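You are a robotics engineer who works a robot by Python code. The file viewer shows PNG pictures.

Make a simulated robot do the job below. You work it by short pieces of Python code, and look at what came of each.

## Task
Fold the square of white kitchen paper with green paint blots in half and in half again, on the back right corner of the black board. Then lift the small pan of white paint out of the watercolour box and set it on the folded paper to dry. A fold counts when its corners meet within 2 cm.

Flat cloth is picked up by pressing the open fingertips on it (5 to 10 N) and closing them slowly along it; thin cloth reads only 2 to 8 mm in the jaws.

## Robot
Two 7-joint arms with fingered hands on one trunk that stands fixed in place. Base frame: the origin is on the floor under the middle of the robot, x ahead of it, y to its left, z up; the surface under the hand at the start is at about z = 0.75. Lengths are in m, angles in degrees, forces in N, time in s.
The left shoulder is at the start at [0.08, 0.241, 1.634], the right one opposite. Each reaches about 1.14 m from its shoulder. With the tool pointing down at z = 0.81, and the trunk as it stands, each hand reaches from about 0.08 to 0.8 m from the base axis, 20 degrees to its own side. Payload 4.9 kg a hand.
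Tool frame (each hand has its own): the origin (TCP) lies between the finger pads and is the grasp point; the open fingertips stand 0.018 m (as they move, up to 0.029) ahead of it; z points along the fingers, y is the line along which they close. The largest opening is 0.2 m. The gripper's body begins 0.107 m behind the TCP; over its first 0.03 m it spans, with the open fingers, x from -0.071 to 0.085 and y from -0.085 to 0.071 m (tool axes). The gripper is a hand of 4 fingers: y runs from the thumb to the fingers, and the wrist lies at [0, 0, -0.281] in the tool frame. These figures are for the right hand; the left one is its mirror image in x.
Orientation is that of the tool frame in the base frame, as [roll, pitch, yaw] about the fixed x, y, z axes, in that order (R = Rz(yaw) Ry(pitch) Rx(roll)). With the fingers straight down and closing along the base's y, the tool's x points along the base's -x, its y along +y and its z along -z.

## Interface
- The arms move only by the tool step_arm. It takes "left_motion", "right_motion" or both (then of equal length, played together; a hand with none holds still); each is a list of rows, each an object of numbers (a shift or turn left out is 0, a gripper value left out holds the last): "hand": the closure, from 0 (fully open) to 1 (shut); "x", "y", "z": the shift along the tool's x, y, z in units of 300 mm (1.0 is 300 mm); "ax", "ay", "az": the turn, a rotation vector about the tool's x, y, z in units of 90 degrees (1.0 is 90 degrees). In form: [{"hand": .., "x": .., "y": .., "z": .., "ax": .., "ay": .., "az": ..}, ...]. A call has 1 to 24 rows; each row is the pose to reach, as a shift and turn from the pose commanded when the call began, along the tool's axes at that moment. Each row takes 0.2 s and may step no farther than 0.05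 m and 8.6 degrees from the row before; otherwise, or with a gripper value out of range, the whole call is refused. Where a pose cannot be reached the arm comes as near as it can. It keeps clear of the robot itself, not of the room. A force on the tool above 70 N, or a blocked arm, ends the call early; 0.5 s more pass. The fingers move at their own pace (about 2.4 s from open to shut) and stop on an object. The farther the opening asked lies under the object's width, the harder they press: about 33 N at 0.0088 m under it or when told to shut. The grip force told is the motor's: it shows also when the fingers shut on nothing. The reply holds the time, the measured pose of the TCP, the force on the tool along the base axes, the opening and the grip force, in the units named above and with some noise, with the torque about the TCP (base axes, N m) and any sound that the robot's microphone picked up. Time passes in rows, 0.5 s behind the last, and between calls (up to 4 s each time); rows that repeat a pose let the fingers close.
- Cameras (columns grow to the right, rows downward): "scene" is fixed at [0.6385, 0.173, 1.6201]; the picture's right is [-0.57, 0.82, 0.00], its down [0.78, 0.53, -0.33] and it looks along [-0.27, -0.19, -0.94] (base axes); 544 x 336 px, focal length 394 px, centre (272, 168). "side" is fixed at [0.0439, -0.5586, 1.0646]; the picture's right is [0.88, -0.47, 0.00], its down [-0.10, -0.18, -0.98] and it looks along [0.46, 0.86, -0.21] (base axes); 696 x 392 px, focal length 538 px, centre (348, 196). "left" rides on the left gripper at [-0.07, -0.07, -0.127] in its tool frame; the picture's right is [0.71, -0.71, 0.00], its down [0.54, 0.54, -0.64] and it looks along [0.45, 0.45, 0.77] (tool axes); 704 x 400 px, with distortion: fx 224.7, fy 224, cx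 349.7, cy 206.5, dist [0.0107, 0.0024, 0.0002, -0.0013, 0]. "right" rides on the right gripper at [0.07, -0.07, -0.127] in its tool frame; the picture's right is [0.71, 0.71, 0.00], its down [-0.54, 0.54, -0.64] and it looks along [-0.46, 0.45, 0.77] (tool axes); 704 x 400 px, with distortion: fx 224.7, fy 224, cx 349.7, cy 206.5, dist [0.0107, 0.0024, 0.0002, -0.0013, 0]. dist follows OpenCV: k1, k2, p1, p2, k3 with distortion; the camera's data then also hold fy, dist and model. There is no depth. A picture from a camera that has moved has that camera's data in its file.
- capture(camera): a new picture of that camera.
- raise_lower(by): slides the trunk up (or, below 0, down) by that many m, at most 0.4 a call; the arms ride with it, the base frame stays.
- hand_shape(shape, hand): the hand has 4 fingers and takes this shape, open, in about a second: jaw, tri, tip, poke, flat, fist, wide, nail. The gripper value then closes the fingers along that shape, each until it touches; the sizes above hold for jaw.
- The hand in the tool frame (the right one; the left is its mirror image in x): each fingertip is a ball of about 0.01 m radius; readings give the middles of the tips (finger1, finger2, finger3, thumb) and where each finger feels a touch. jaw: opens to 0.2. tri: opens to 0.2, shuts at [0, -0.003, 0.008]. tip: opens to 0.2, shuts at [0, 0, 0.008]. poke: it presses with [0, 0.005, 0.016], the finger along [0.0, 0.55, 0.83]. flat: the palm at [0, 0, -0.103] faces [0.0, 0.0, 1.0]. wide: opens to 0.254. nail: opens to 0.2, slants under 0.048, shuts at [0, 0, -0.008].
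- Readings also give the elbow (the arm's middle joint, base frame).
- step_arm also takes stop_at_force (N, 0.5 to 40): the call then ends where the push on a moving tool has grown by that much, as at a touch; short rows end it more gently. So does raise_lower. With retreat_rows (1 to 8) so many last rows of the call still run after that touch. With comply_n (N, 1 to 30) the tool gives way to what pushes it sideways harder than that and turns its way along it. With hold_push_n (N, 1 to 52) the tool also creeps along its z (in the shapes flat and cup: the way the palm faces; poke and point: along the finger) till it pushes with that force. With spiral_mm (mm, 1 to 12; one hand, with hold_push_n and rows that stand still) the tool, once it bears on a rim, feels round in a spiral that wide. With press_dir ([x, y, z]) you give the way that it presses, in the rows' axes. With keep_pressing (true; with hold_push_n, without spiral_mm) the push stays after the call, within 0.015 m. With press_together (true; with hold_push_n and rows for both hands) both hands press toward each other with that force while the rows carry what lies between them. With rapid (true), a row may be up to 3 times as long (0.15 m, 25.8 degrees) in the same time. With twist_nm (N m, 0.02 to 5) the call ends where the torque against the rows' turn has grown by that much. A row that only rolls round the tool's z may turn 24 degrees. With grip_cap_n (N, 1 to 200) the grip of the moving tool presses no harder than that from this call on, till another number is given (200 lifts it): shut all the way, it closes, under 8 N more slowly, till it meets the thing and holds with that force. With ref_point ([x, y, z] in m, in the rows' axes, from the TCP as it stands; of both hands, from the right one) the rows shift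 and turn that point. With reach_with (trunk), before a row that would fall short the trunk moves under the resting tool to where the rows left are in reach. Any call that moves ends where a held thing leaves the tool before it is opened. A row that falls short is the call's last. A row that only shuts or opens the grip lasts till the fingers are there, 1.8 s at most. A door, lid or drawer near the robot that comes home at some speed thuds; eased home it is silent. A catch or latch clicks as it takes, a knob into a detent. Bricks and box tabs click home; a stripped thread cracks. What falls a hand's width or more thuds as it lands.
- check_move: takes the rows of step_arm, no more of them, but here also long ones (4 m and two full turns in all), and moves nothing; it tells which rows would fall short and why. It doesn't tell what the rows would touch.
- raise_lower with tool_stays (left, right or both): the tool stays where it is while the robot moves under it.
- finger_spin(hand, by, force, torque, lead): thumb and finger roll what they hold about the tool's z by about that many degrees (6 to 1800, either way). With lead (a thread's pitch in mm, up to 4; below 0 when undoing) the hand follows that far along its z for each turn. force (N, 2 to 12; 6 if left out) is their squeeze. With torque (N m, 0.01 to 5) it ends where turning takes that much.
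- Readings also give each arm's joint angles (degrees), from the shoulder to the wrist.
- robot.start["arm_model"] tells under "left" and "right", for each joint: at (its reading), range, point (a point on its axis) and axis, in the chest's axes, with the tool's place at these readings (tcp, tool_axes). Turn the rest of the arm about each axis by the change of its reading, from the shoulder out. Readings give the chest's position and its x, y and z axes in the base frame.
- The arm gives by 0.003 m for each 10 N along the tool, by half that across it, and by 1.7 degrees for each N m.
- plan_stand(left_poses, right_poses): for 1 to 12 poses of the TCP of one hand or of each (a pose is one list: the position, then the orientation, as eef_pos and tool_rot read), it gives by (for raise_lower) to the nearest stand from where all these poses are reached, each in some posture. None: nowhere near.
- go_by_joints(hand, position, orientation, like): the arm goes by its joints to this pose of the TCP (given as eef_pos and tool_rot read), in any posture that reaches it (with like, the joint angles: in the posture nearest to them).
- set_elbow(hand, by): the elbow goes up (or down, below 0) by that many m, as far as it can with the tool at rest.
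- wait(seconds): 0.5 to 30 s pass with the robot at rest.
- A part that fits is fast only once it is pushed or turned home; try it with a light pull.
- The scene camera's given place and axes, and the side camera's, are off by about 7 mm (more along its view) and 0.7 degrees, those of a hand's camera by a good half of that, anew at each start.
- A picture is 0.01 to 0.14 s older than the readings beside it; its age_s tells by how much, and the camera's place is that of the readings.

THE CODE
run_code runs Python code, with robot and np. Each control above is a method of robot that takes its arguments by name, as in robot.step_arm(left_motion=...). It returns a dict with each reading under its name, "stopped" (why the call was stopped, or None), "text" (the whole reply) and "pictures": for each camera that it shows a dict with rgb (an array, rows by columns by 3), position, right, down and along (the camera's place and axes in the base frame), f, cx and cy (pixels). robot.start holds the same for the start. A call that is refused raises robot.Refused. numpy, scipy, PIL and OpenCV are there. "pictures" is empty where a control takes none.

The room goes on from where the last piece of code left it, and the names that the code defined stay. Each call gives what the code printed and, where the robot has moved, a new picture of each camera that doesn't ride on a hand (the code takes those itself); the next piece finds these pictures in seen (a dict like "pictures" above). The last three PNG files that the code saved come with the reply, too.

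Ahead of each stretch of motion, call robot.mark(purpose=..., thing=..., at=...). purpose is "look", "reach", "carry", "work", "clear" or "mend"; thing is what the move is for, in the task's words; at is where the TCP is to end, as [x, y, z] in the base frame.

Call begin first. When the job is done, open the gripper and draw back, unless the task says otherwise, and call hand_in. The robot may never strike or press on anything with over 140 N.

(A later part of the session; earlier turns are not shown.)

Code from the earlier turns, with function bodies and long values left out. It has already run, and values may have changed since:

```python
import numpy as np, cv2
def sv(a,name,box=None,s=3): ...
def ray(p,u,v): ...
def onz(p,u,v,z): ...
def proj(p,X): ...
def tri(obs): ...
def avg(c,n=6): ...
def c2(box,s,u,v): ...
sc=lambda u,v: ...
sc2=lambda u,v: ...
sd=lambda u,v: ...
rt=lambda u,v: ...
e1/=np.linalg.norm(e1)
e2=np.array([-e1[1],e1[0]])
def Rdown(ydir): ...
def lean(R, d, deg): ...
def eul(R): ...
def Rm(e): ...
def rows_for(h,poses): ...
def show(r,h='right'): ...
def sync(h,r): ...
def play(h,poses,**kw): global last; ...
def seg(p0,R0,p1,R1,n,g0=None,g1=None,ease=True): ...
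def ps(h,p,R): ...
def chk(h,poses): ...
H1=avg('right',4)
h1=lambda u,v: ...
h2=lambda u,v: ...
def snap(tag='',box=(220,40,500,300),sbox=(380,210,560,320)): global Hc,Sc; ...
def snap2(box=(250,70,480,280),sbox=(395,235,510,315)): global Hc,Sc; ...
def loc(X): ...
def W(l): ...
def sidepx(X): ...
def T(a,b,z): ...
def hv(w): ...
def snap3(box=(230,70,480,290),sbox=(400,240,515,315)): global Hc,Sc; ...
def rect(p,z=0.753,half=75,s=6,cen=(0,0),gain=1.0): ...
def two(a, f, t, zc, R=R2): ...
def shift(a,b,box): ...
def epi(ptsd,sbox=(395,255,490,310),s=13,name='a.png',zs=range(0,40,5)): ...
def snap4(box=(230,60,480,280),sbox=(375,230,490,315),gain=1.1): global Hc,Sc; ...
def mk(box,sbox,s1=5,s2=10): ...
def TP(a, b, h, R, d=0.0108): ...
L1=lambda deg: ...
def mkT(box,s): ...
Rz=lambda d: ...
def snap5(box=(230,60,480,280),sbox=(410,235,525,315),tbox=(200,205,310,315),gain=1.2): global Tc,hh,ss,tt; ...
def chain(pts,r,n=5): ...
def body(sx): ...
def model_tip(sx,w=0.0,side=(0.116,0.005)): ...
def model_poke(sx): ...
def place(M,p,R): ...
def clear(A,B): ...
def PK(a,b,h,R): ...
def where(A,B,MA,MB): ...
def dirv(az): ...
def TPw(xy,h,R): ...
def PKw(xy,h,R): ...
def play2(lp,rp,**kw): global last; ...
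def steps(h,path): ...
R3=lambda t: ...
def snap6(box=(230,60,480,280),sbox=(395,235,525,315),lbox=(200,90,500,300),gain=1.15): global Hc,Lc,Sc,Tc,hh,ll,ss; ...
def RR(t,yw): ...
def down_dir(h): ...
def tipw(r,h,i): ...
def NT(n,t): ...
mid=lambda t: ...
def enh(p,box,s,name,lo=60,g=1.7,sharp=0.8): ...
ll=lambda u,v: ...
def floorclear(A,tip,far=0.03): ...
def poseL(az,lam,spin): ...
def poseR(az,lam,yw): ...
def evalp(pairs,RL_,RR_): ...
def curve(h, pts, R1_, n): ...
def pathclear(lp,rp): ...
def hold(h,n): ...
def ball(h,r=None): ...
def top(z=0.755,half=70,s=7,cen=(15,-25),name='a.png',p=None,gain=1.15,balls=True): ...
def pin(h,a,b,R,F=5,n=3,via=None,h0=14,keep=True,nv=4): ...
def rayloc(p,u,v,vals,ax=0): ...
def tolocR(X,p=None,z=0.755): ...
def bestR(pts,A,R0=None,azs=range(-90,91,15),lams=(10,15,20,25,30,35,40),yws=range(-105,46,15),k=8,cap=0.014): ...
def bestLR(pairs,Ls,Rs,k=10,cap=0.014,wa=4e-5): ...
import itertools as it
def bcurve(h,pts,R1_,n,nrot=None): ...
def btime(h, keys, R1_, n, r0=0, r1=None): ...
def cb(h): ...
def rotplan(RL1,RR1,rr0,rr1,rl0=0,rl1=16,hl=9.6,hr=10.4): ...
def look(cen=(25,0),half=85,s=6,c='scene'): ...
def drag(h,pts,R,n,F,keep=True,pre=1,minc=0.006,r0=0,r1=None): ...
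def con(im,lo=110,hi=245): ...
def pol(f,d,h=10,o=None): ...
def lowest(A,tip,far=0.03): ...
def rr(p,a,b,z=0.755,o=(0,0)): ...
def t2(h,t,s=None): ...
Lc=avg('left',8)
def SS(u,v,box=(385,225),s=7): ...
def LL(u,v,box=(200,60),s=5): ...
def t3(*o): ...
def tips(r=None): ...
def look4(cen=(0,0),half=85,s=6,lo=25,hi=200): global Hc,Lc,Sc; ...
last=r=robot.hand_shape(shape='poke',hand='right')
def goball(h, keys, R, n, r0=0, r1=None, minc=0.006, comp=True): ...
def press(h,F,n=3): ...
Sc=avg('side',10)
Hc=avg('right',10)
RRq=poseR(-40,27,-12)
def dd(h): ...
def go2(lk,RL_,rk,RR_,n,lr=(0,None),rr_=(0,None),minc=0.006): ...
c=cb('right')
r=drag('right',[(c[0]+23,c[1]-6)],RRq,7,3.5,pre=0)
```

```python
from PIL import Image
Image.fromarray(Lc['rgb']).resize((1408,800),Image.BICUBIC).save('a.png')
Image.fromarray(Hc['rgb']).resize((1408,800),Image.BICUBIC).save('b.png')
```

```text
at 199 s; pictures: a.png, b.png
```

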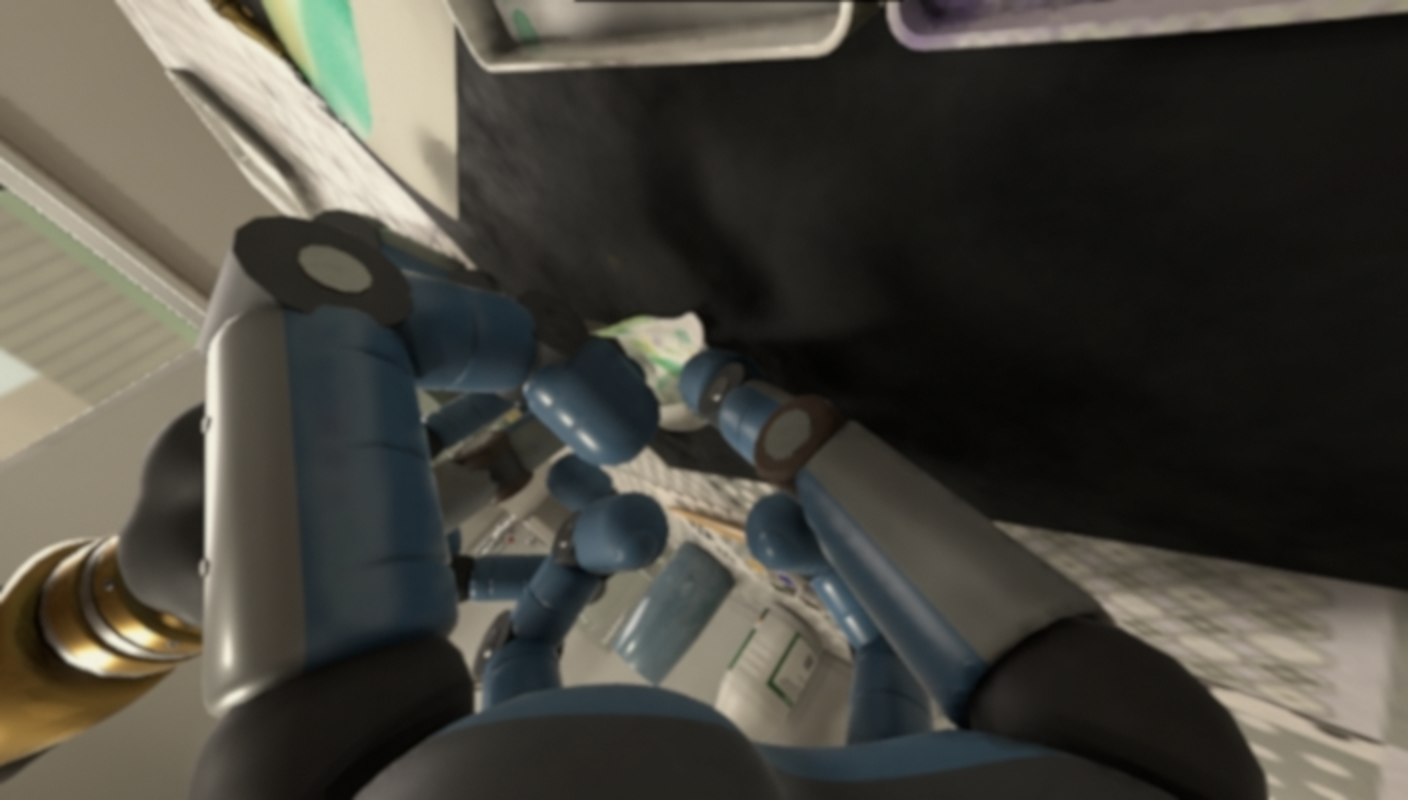

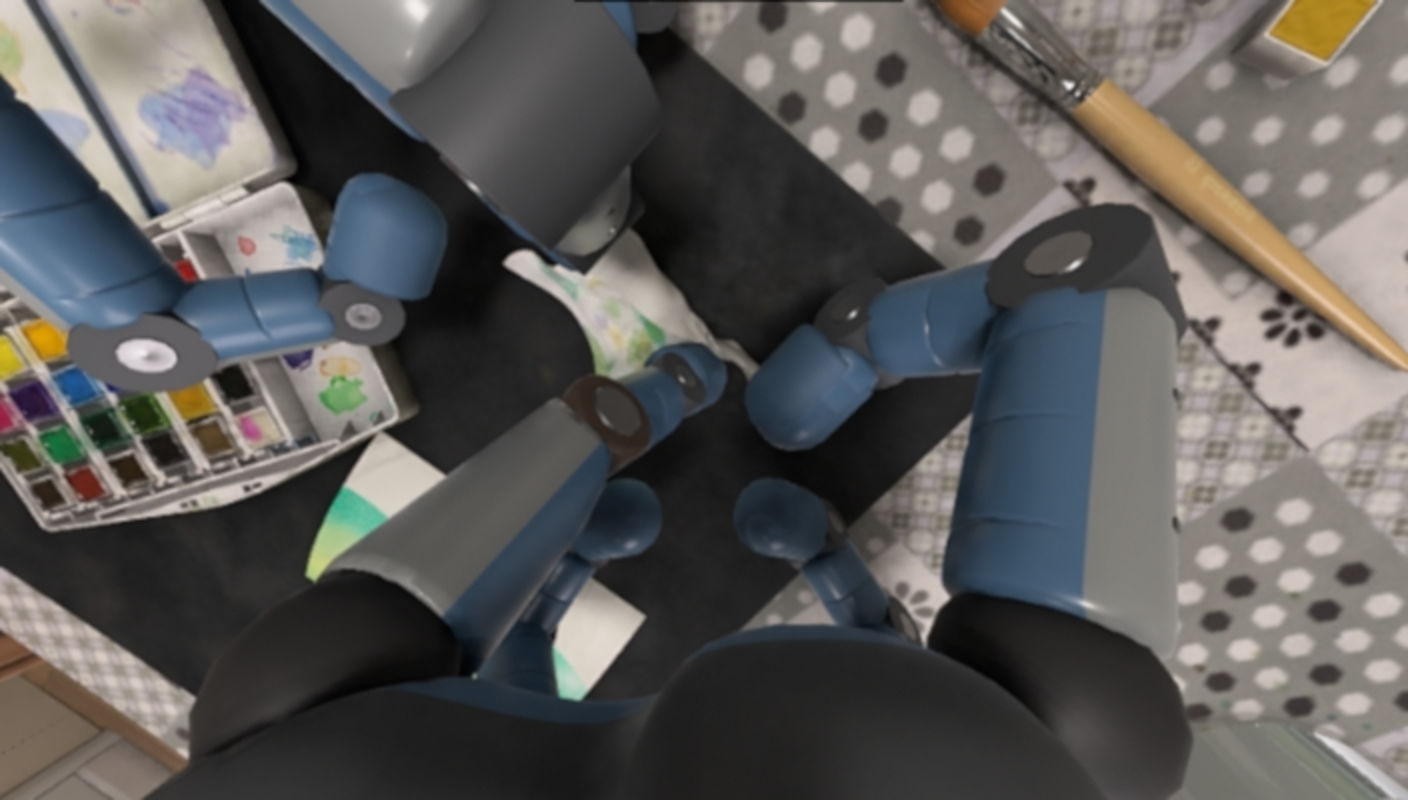

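```python
print(t3(rr(Hc,0,0),SS(470,318)), t3(rr(Hc,-15,0),SS(400,315)))
Ls=list(it.product(range(110,191,15),(25,35,42),(-20,0,20,40)))
Rs=list(it.product(range(-100,-9,15),(15,25,35),range(-75,16,15)))
print('no rotation')
_=bestLR([((6,6,12),(-3,-24,10)),((12,28,10),(-3,-24,10)),((12,28,10),(-10,-48,10))],Ls,Rs,k=6)
print('rot 40')
_=bestLR([((0,28,12),(14,3,10)),((-9,48,10),(14,3,10)),((-9,48,10),(26,-23,10))],Ls,Rs,k=6)
chk('right',bcurve('right',[(35,15,10),(29,38,10),(38,42,10)],RRq,8))
```

```text
(array([ 2.2,  3. , 20.1]), [0.0014, 0.0014]) (array([-12.7,   2.9,  19.3]), [0.0025, 0.0025])
no rotation
0.0059 0.009 0.007 0.009 (125, 42, 20) (-70, 25, -60) 32 46 7 -5
0.0054 0.009 0.007 0.009 (125, 42, 20) (-55, 25, -60) 32 46 2 -8
0.0051 0.008 0.007 0.009 (125, 42, 20) (-40, 25, -45) 32 32 4 -7
0.0051 0.008 0.007 -0.0 (140, 42, 0) (-70, 35, -45) 35 33 11 8
0.005 0.009 0.007 0.009 (125, 42, 20) (-85, 25, -75) 32 61 6 -7
0.0048 0.009 0.008 0.009 (110, 42, 20) (-55, 25, -60) 47 46 2 -8
rot 40
0.0063 0.007 0.008 -0.0 (155, 42, 20) (-40, 35, -15) 2 8 5 12
0.006 0.006 0.008 0.009 (155, 42, 20) (-25, 25, -15) 2 7 9 1
0.0059 0.007 0.008 -0.0 (170, 42, 20) (-40, 35, -15) 12 8 5 12
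0.0059 0.007 0.008 -0.0 (155, 42, 20) (-55, 35, -30) 2 19 8 10
0.0058 0.007 0.007 -0.0 (170, 42, 0) (-40, 35, -15) 13 8 5 12
0.0057 0.007 0.012 -0.0 (155, 35, 20) (-55, 35, -30) 7 19 8 10
every row is in reach
right fingertips at the last pose, as now bent (base frame): [[0.665, 0.104, 0.809], [0.658, 0.062, 0.788], [0.611, 0.065, 0.795], [0.634, 0.105, 0.761]]
at 199 s; pictures: scene, side
```

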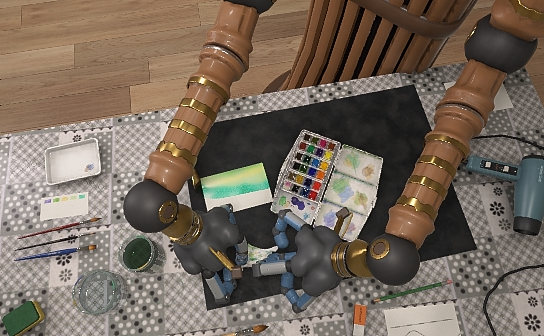

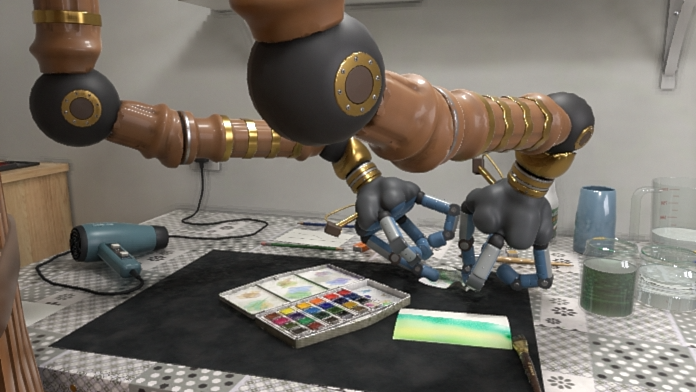

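```python
robot.mark(purpose="mend",thing="kitchen paper",at=[float(x) for x in W((44,-9,10))])
c=cb('right')
r=drag('right',[(c[0]+11,c[1]-2.8)],RRq,4,3.5,pre=0)
def fl(r,h): f=np.array(r[h+'_ft_force']);return np.round([f[:2]@e1,f[:2]@e2,f[2]],1)
print(fl(r,'left'),fl(r,'right'))
look(cen=(0,0),half=85,s=6)
```

```text
clear 0.03 0.006 (np.float64(0.003), np.float64(0.1))
t 200.2 stopped None | pos [0.6074, 0.0571, 0.7694] rot [-155.6, -12.5, 36.1] F [0.0, 1.7, 3.0] w 0.0001 gf 0.1
[-30.8804   9.6999  10.5574] [ 44.6875 -10.1282   9.6553] [1.1, 0.1, 7.5] 
[0.8 0.8 7.5] [-1.1  1.3  3. ]
at 201 s; pictures: scene, side, b.png, a.png, c.png
```

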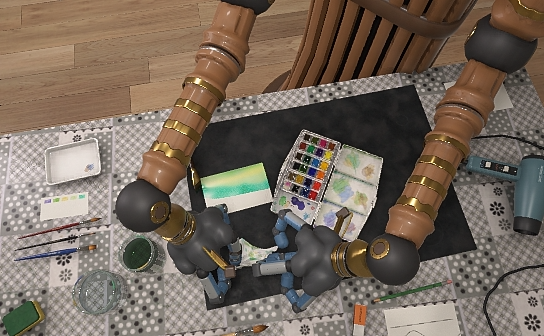

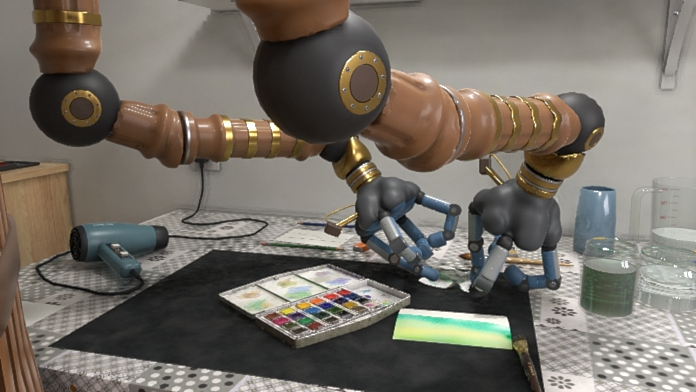

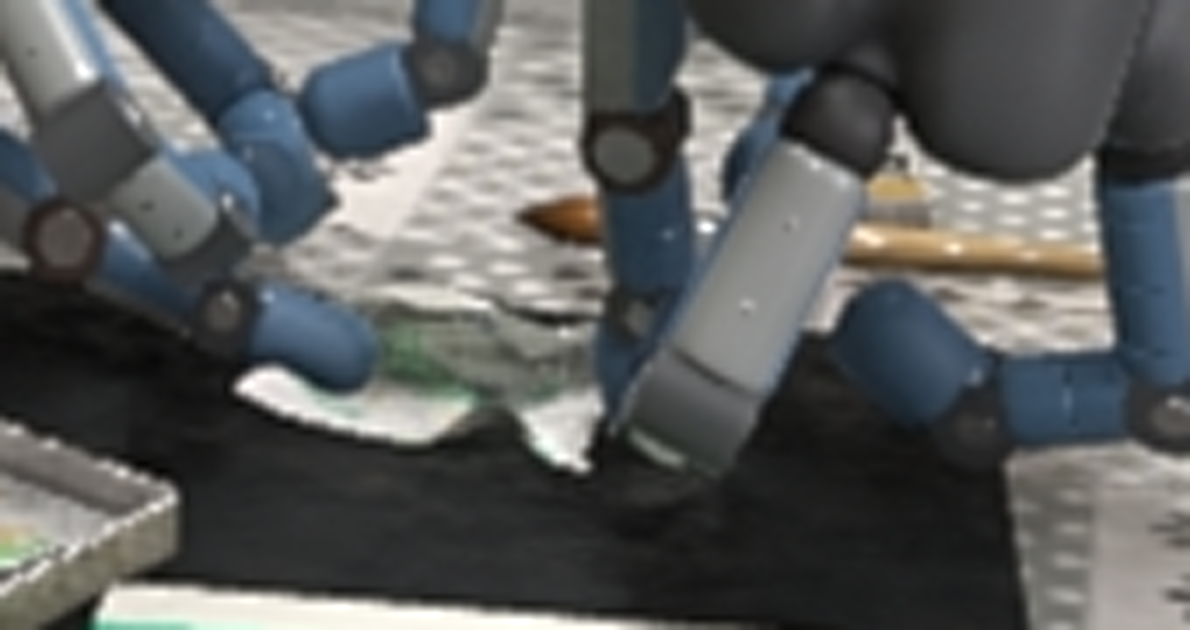

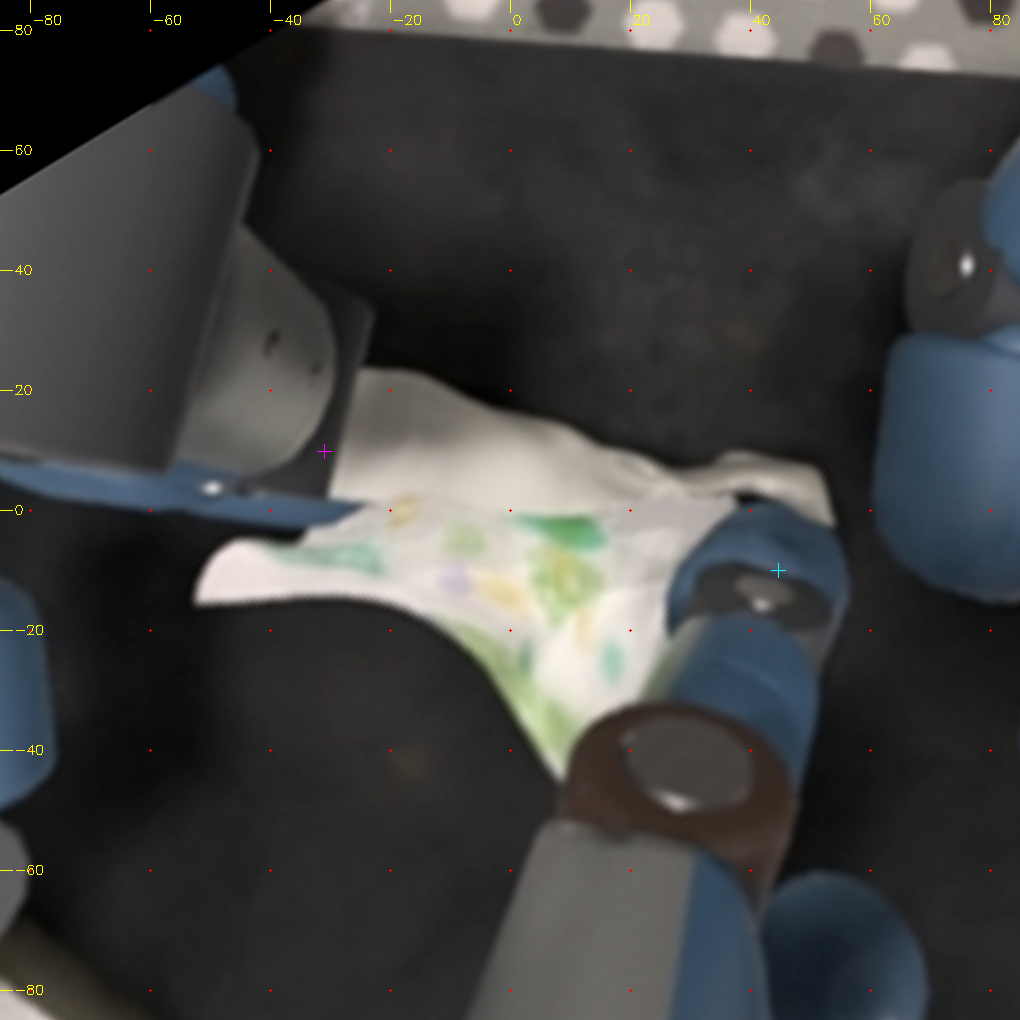

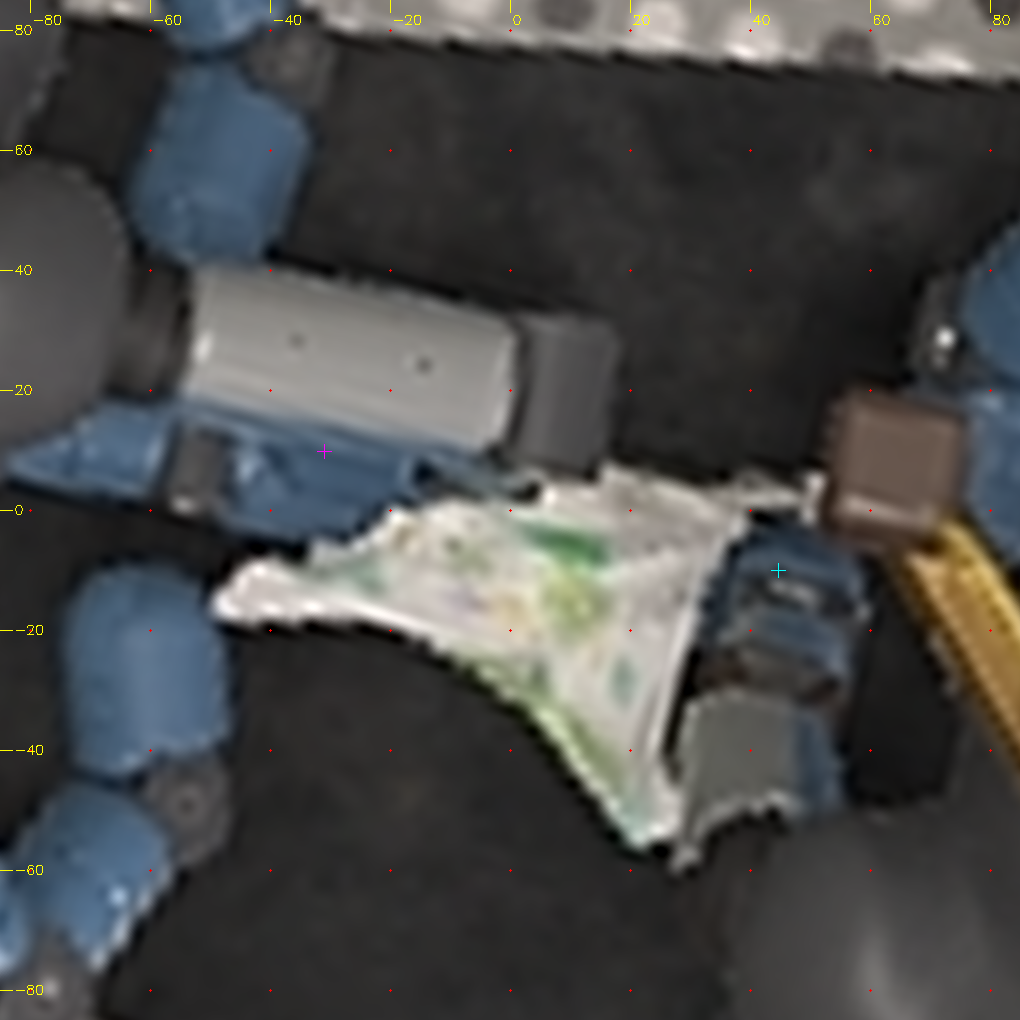

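```python
Rs=list(it.product(range(-100,-9,15),(15,20,25,30),range(-75,16,15)))
Ls=[(158,42,20),(140,42,20),(125,42,20),(140,42,10),(140,42,30),(125,42,30),(125,42,10)]
_=bestLR([((-31,10,10),(3,-25,10)),((-12,5,16),(3,-25,10))],[(158,42,20)],Rs,k=5)
_=bestLR([((-12,5,16),(3,-25,10)),((3,10,16),(3,-25,10)),((15,32,10),(3,-25,10)),((15,32,10),(-5,-48,10))],Ls,Rs,k=8)
```

```text
0.011 0.011 0.008 0.005 (158, 42, 20) (-40, 30, -15) 0 4 9 9
0.0107 0.011 0.008 0.009 (158, 42, 20) (-25, 25, -15) 0 8 9 1
0.0107 0.011 0.008 0.005 (158, 42, 20) (-55, 30, -30) 0 18 11 6
0.0107 0.011 0.008 0.003 (158, 42, 20) (-25, 30, -15) 0 9 5 3
0.0104 0.011 0.008 0.003 (158, 42, 20) (-40, 30, -30) 0 18 5 2
0.009 0.011 0.007 0.003 (140, 42, 20) (-55, 30, -45) 17 32 6 0
0.0087 0.011 0.008 0.005 (140, 42, 10) (-70, 30, -45) 25 32 12 3
0.0084 0.011 0.007 0.005 (125, 42, 20) (-70, 30, -45) 32 32 12 3
0.0084 0.011 0.007 0.003 (125, 42, 20) (-55, 30, -45) 32 32 6 0
0.0083 0.011 0.007 0.003 (140, 42, 20) (-70, 30, -60) 17 46 6 -1
0.0078 0.01 0.008 0.011 (140, 42, 10) (-70, 25, -45) 25 32 14 0
0.0078 0.01 0.007 0.005 (140, 42, 20) (-70, 30, -45) 17 32 12 3
0.0076 0.009 0.007 0.003 (140, 42, 20) (-25, 30, -30) 17 21 1 -3
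at 201 s; pictures: none, as the robot has not moved
```

```python
RRs=poseR(-60,28,-42)
robot.mark(purpose="mend",thing="kitchen paper",at=[float(x) for x in W((3,-25,10))])
b=ball('right')
r=goball('right',[(2,(b[0]+1,b[1]-2,26)),(5,(22,-24,32)),(7,(5,-25,26)),(9,(3,-24.5,13))],RRs,9,1,8)
r=press('right',6,3)
look(cen=(0,0),half=85,s=6)
```

```text
clear 0.026 0.006 (np.float64(0.011), np.float64(4.8))
t 202.9 stopped None | pos [0.5647, 0.0725, 0.7713] rot [-153.1, -8.1, 6.6] F [-0.2, 0.2, 0.1] w 0.0001 gf 0.1
[-31.1369   9.5095  10.3432] [  1.7309 -24.3206  12.7512] [0.3, -0.1, 6.2]
t 203.9 stopped None | pos [0.5645, 0.0731, 0.7688] rot [-152.9, -8.2, 6.6] F [0.0, 0.4, 7.1] w 0.0001 gf 0.1
[-31.3299   9.0401   9.663 ] [  1.1861 -23.9602  10.2653]
at 204 s; pictures: scene, side, b.png, a.png, c.png
```

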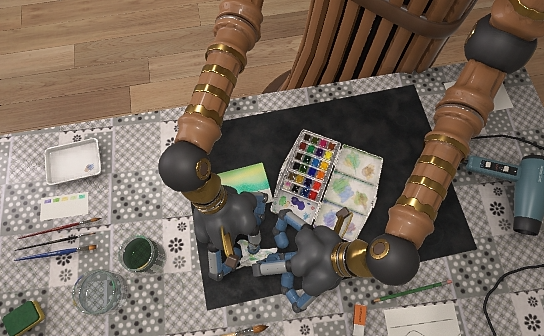

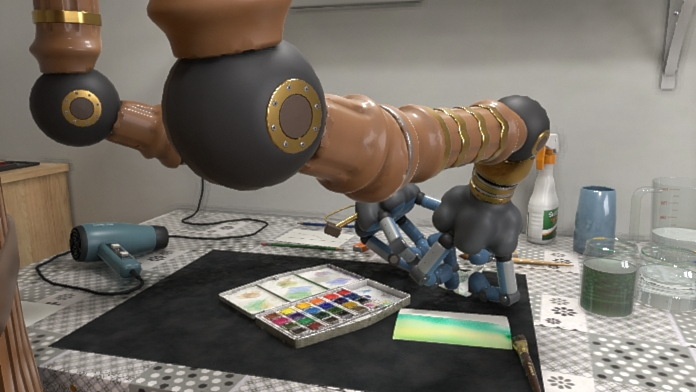

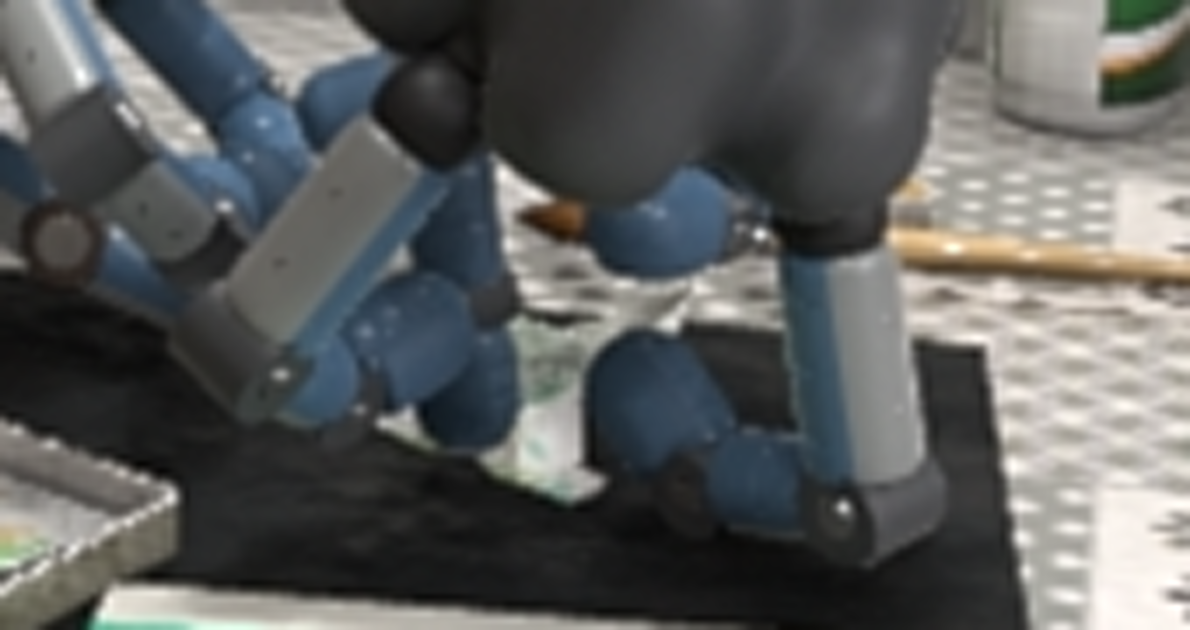

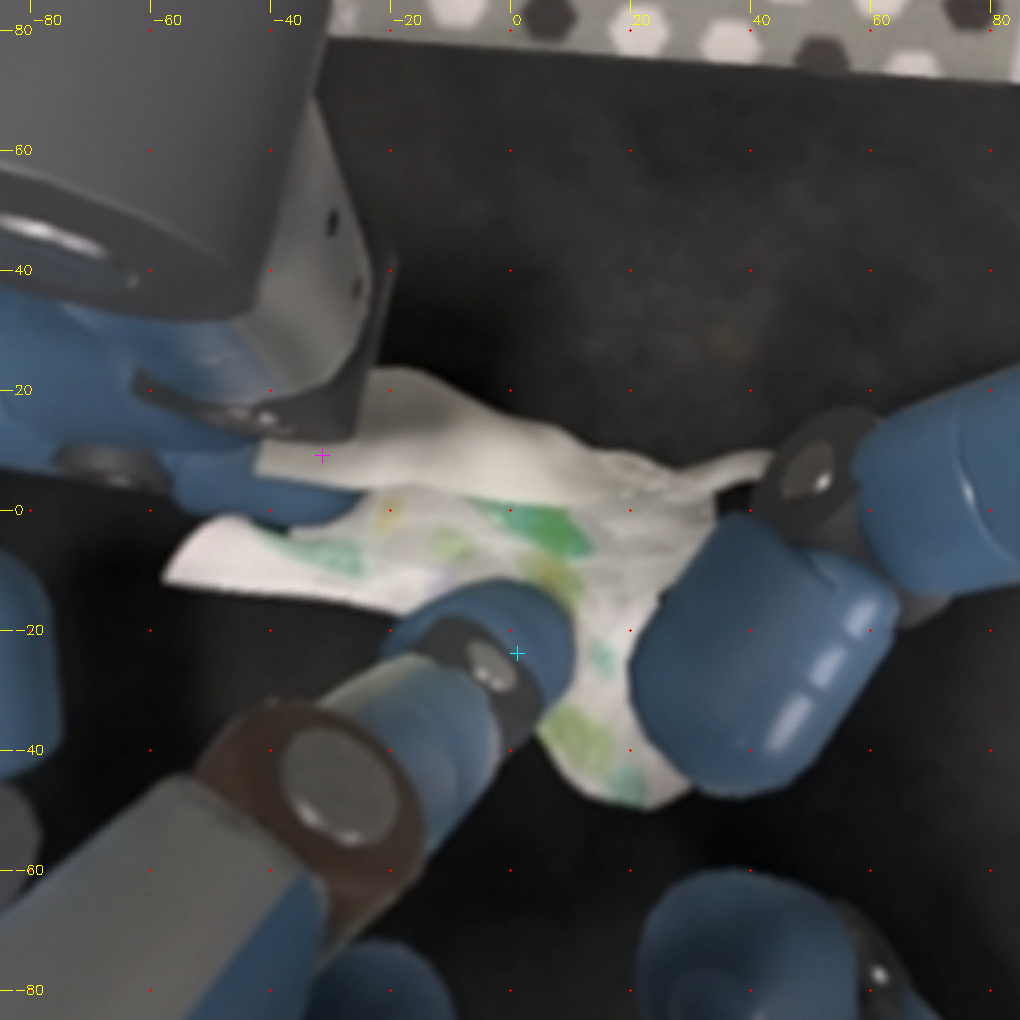

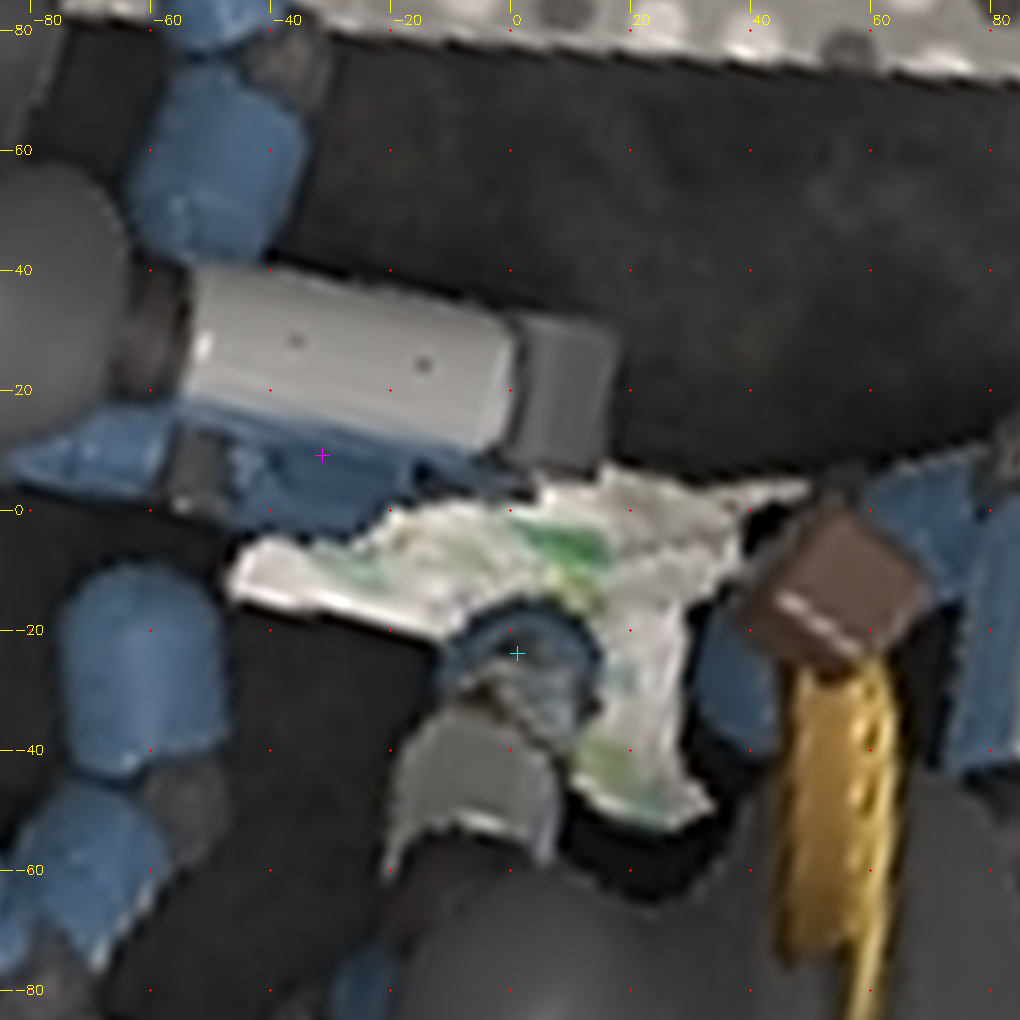

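```python
RLs=poseL(140,42,20)
robot.mark(purpose="mend",thing="kitchen paper",at=[float(x) for x in W((-6,26,20))])
r=goball('left',[(2,(-29,10,19)),(5,(-18,17,26)),(8,(-6,26,21))],RLs,8,1,8)
look(cen=(0,0),half=85,s=6)
```

```text
clear 0.023 0.006 (np.float64(0.006), np.float64(2.9))
t 206.1 stopped None | pos [0.59, 0.1257, 0.7754] rot [139.5, 13.5, 26.3] F [0.5, 0.1, 0.3] w 0.0002 gf 0.0
[-6.8958 25.5958 16.779 ] [  1.4102 -23.7783  10.3633] [-1.0, 0.0, 4.8]
at 206 s; pictures: scene, side, b.png, a.png, c.png
```

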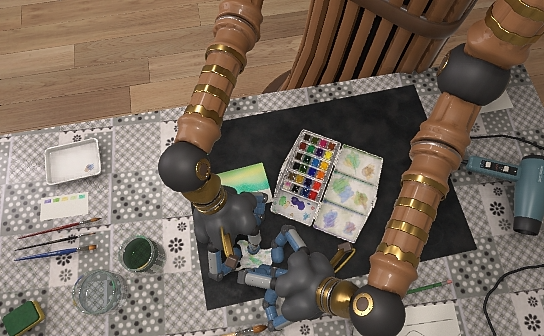

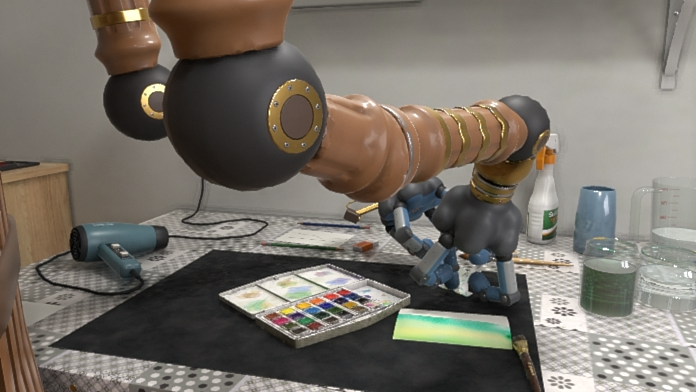

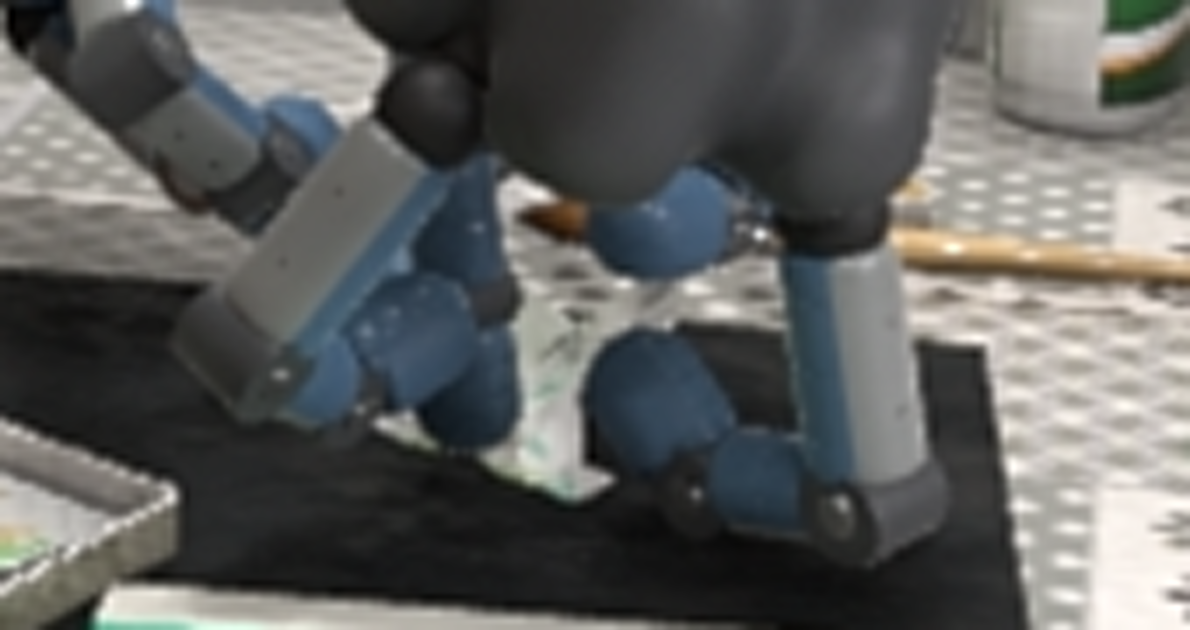

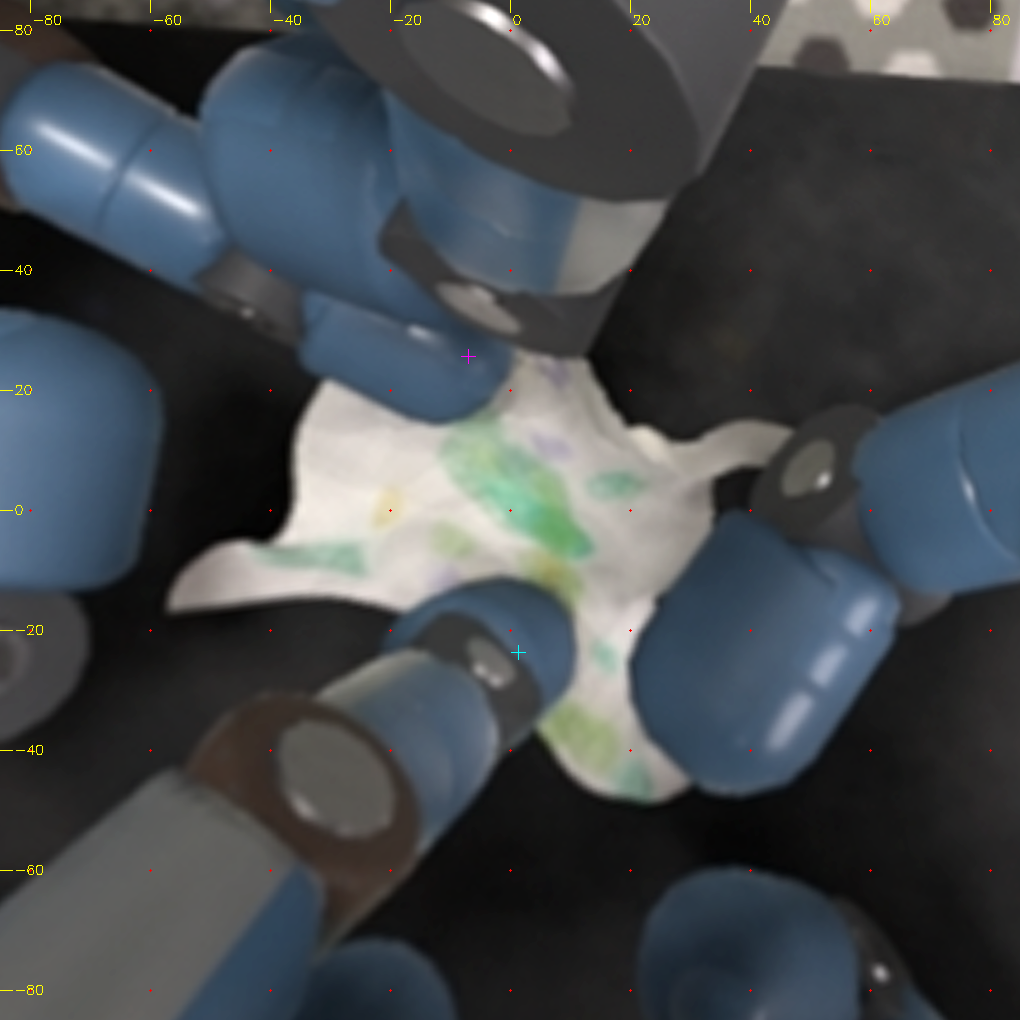

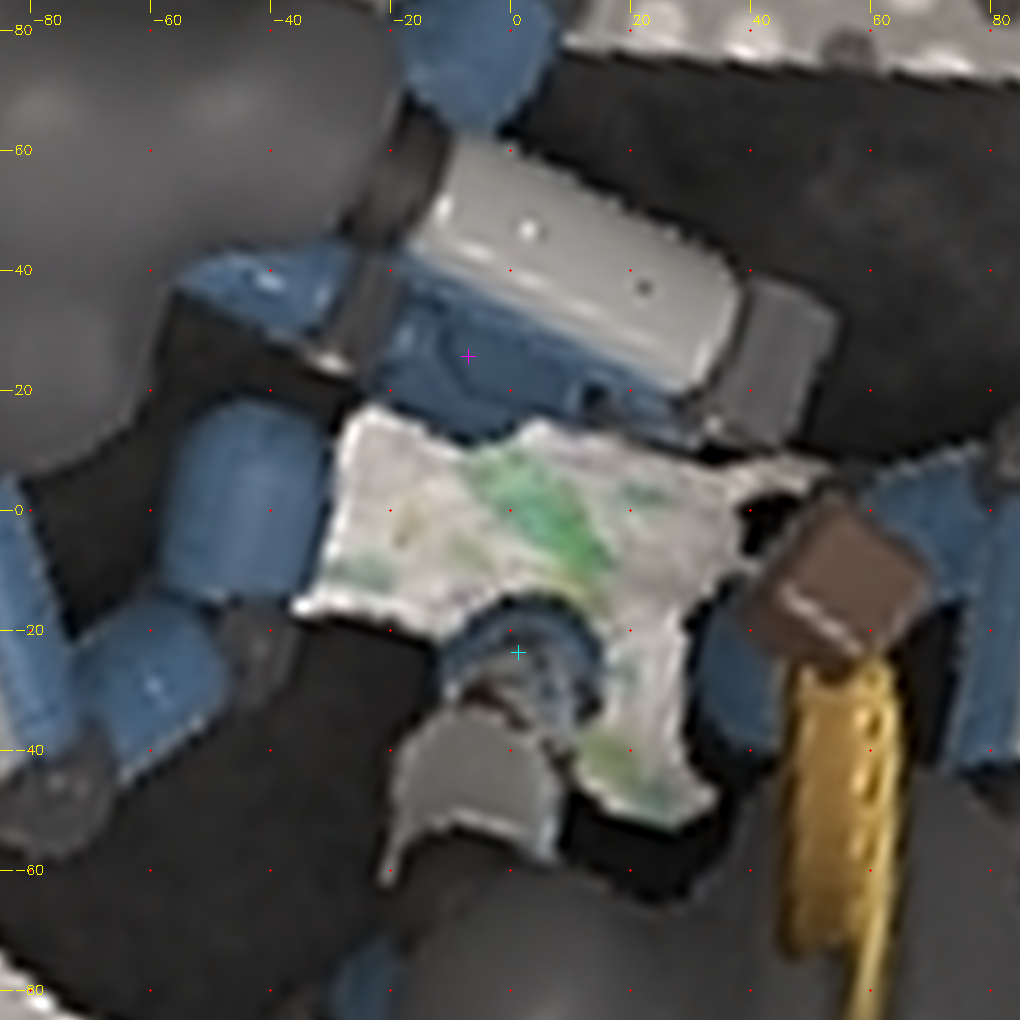

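```python
Image.fromarray(con(rect(H1,0.753,65,8,(0,0),1.0),60,220)).save('a.png')
Image.fromarray(con(rect(Hc,0.755,65,8,(0,0),1.0),60,220)).save('b.png')
sv(con(Lc['rgb'],20,200),'c.png',(265,95,425,235),7)
```

```text
at 206 s; pictures: a.png, b.png, c.png
```

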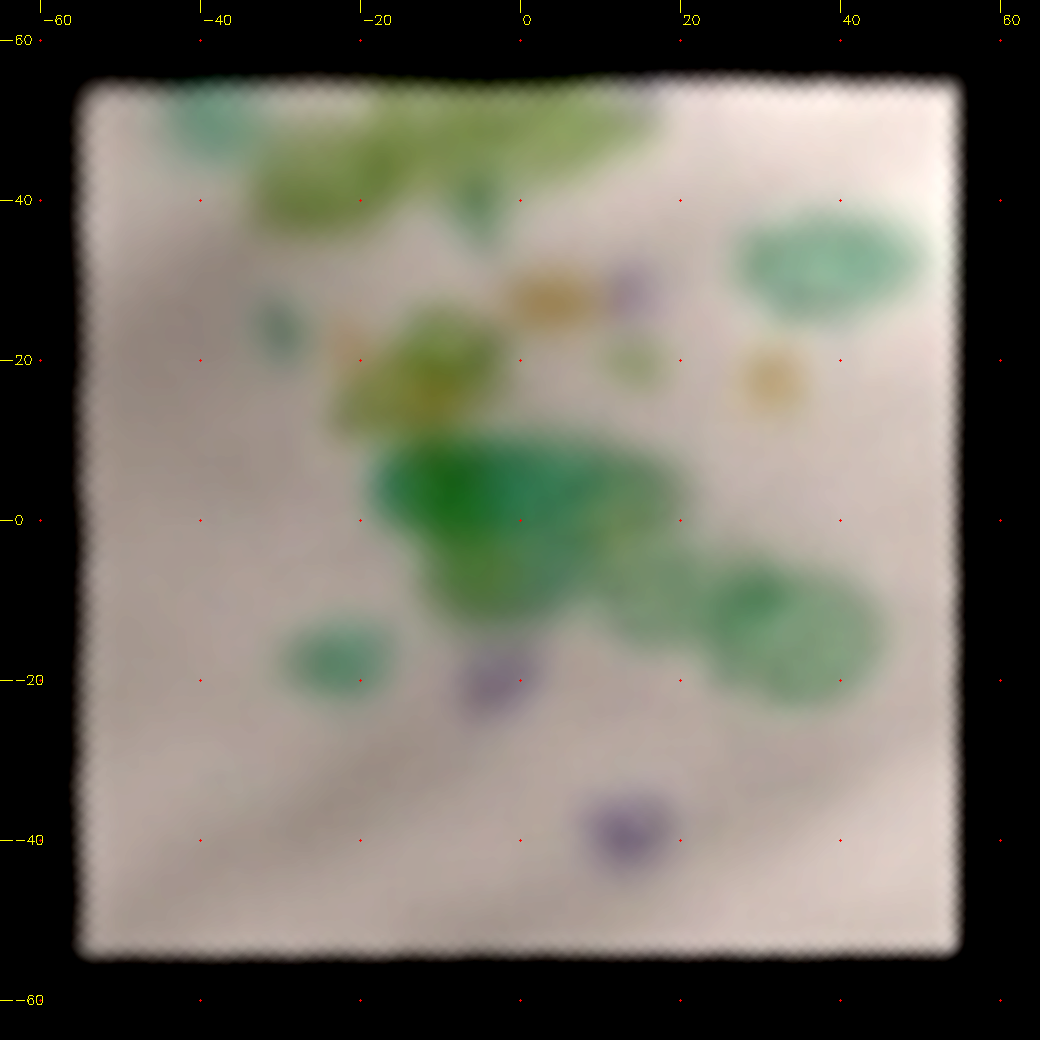

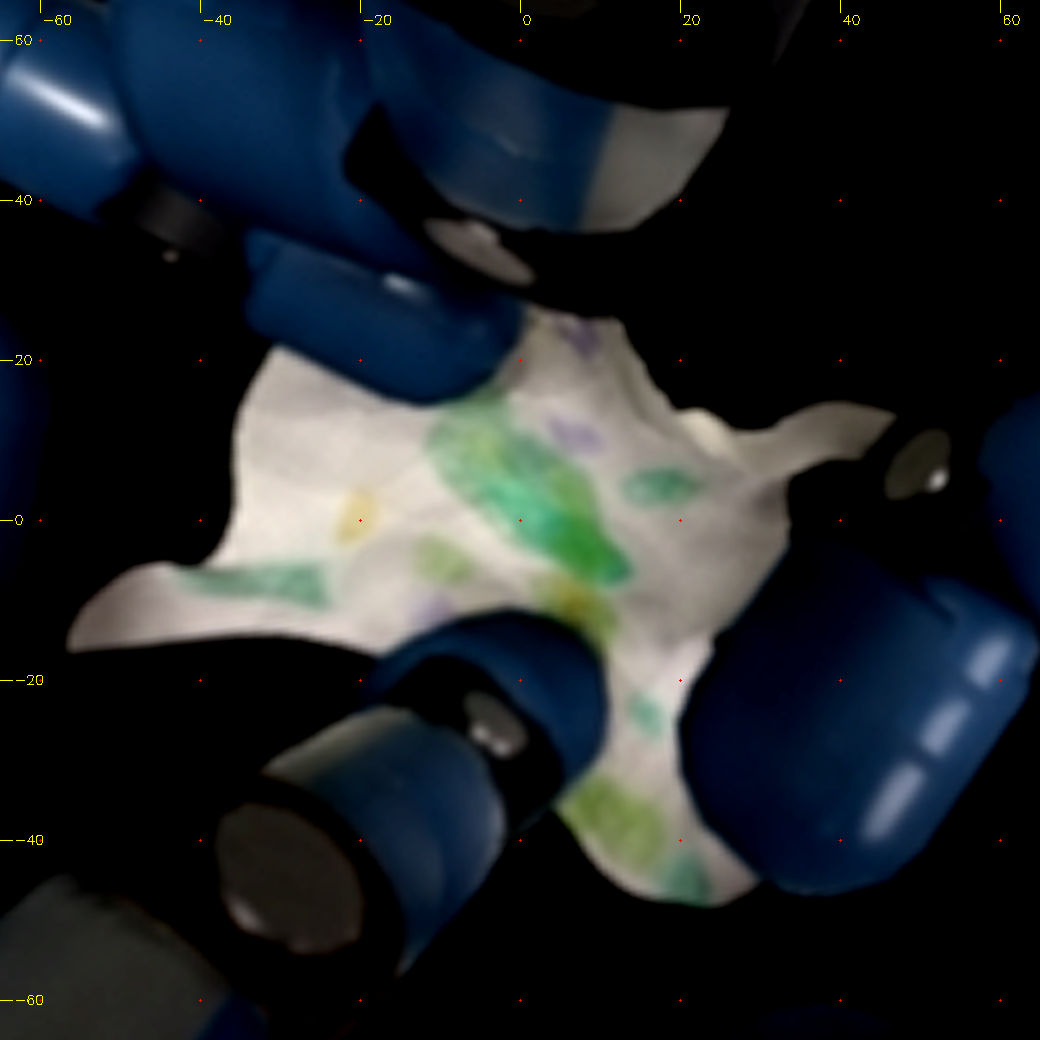

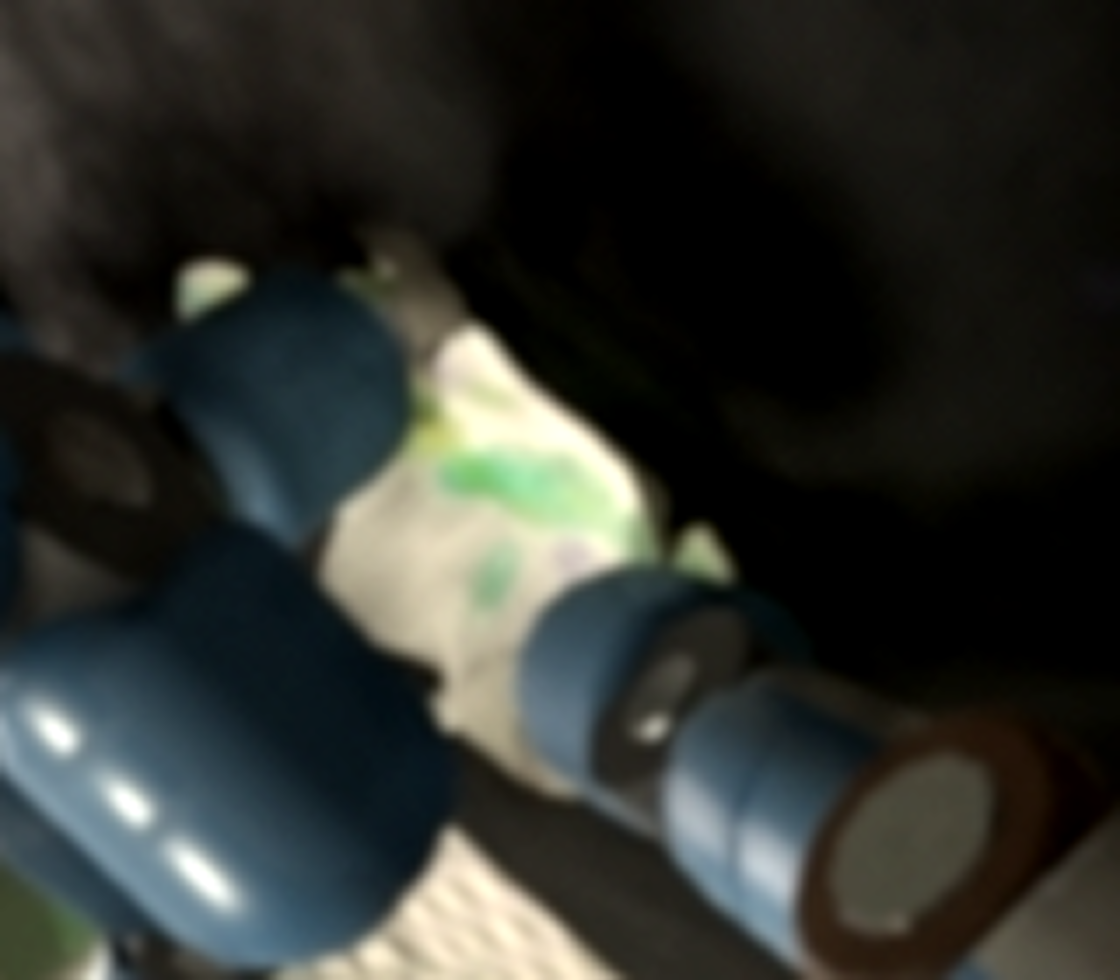

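```python
print(loc(np.array(Hc['position'])),loc(np.array(Lc['position'])))
L7=lambda u,v:LL(u,v,(265,95),7)
print('teal',t3(rr(Hc,17.5,4.3),L7(492,578)))
print('smallp',t3(rr(Hc,6.8,10.3),L7(572,553)))
print('green tip',t3(rr(Hc,13.3,-7),L7(440,472)))
print('yg',t3(rr(Hc,6.5,-10.5),L7(422,420)))
print('teal s',t2((17.5,4.3),(22,2.5)),'smallp',t2((6.8,10.3),(10,8.5)),'och2',t2((-20,0),(-17.5,-3)),'Btip',t2((46.5,13),(53,7)))
sv(con(Sc['rgb'],20,220),'a.png',(440,255,500,300),18)
sv(con(Lc['rgb'],20,220),'b.png',(285,125,385,225),10)
```

```text
[ 34.8292   9.4011 168.7   ] [-156.045    35.0457   89.4   ]
teal (array([18. ,  6. ,  5.2]), [0.0016, 0.0016])
smallp (array([ 6.7, 12.1,  1.3]), [0.0018, 0.0018])
green tip (array([13.3, -6.2,  1.4]), [0.001, 0.001])
yg (array([  6.4, -10.1,   1.4]), [0.0006, 0.0006])
teal s (array([19.2,  5. , 17.2]), [0.0004, 0.0004]) smallp (array([ 7.6, 10.3,  8. ]), [0.0, 0.0]) och2 (array([-19.6,  -0.7,   4.7]), [0.0008, 0.0008]) Btip (array([46.3, 12.1, 38.4]), [0.0023, 0.0023])
at 206 s; pictures: a.png, b.png
```

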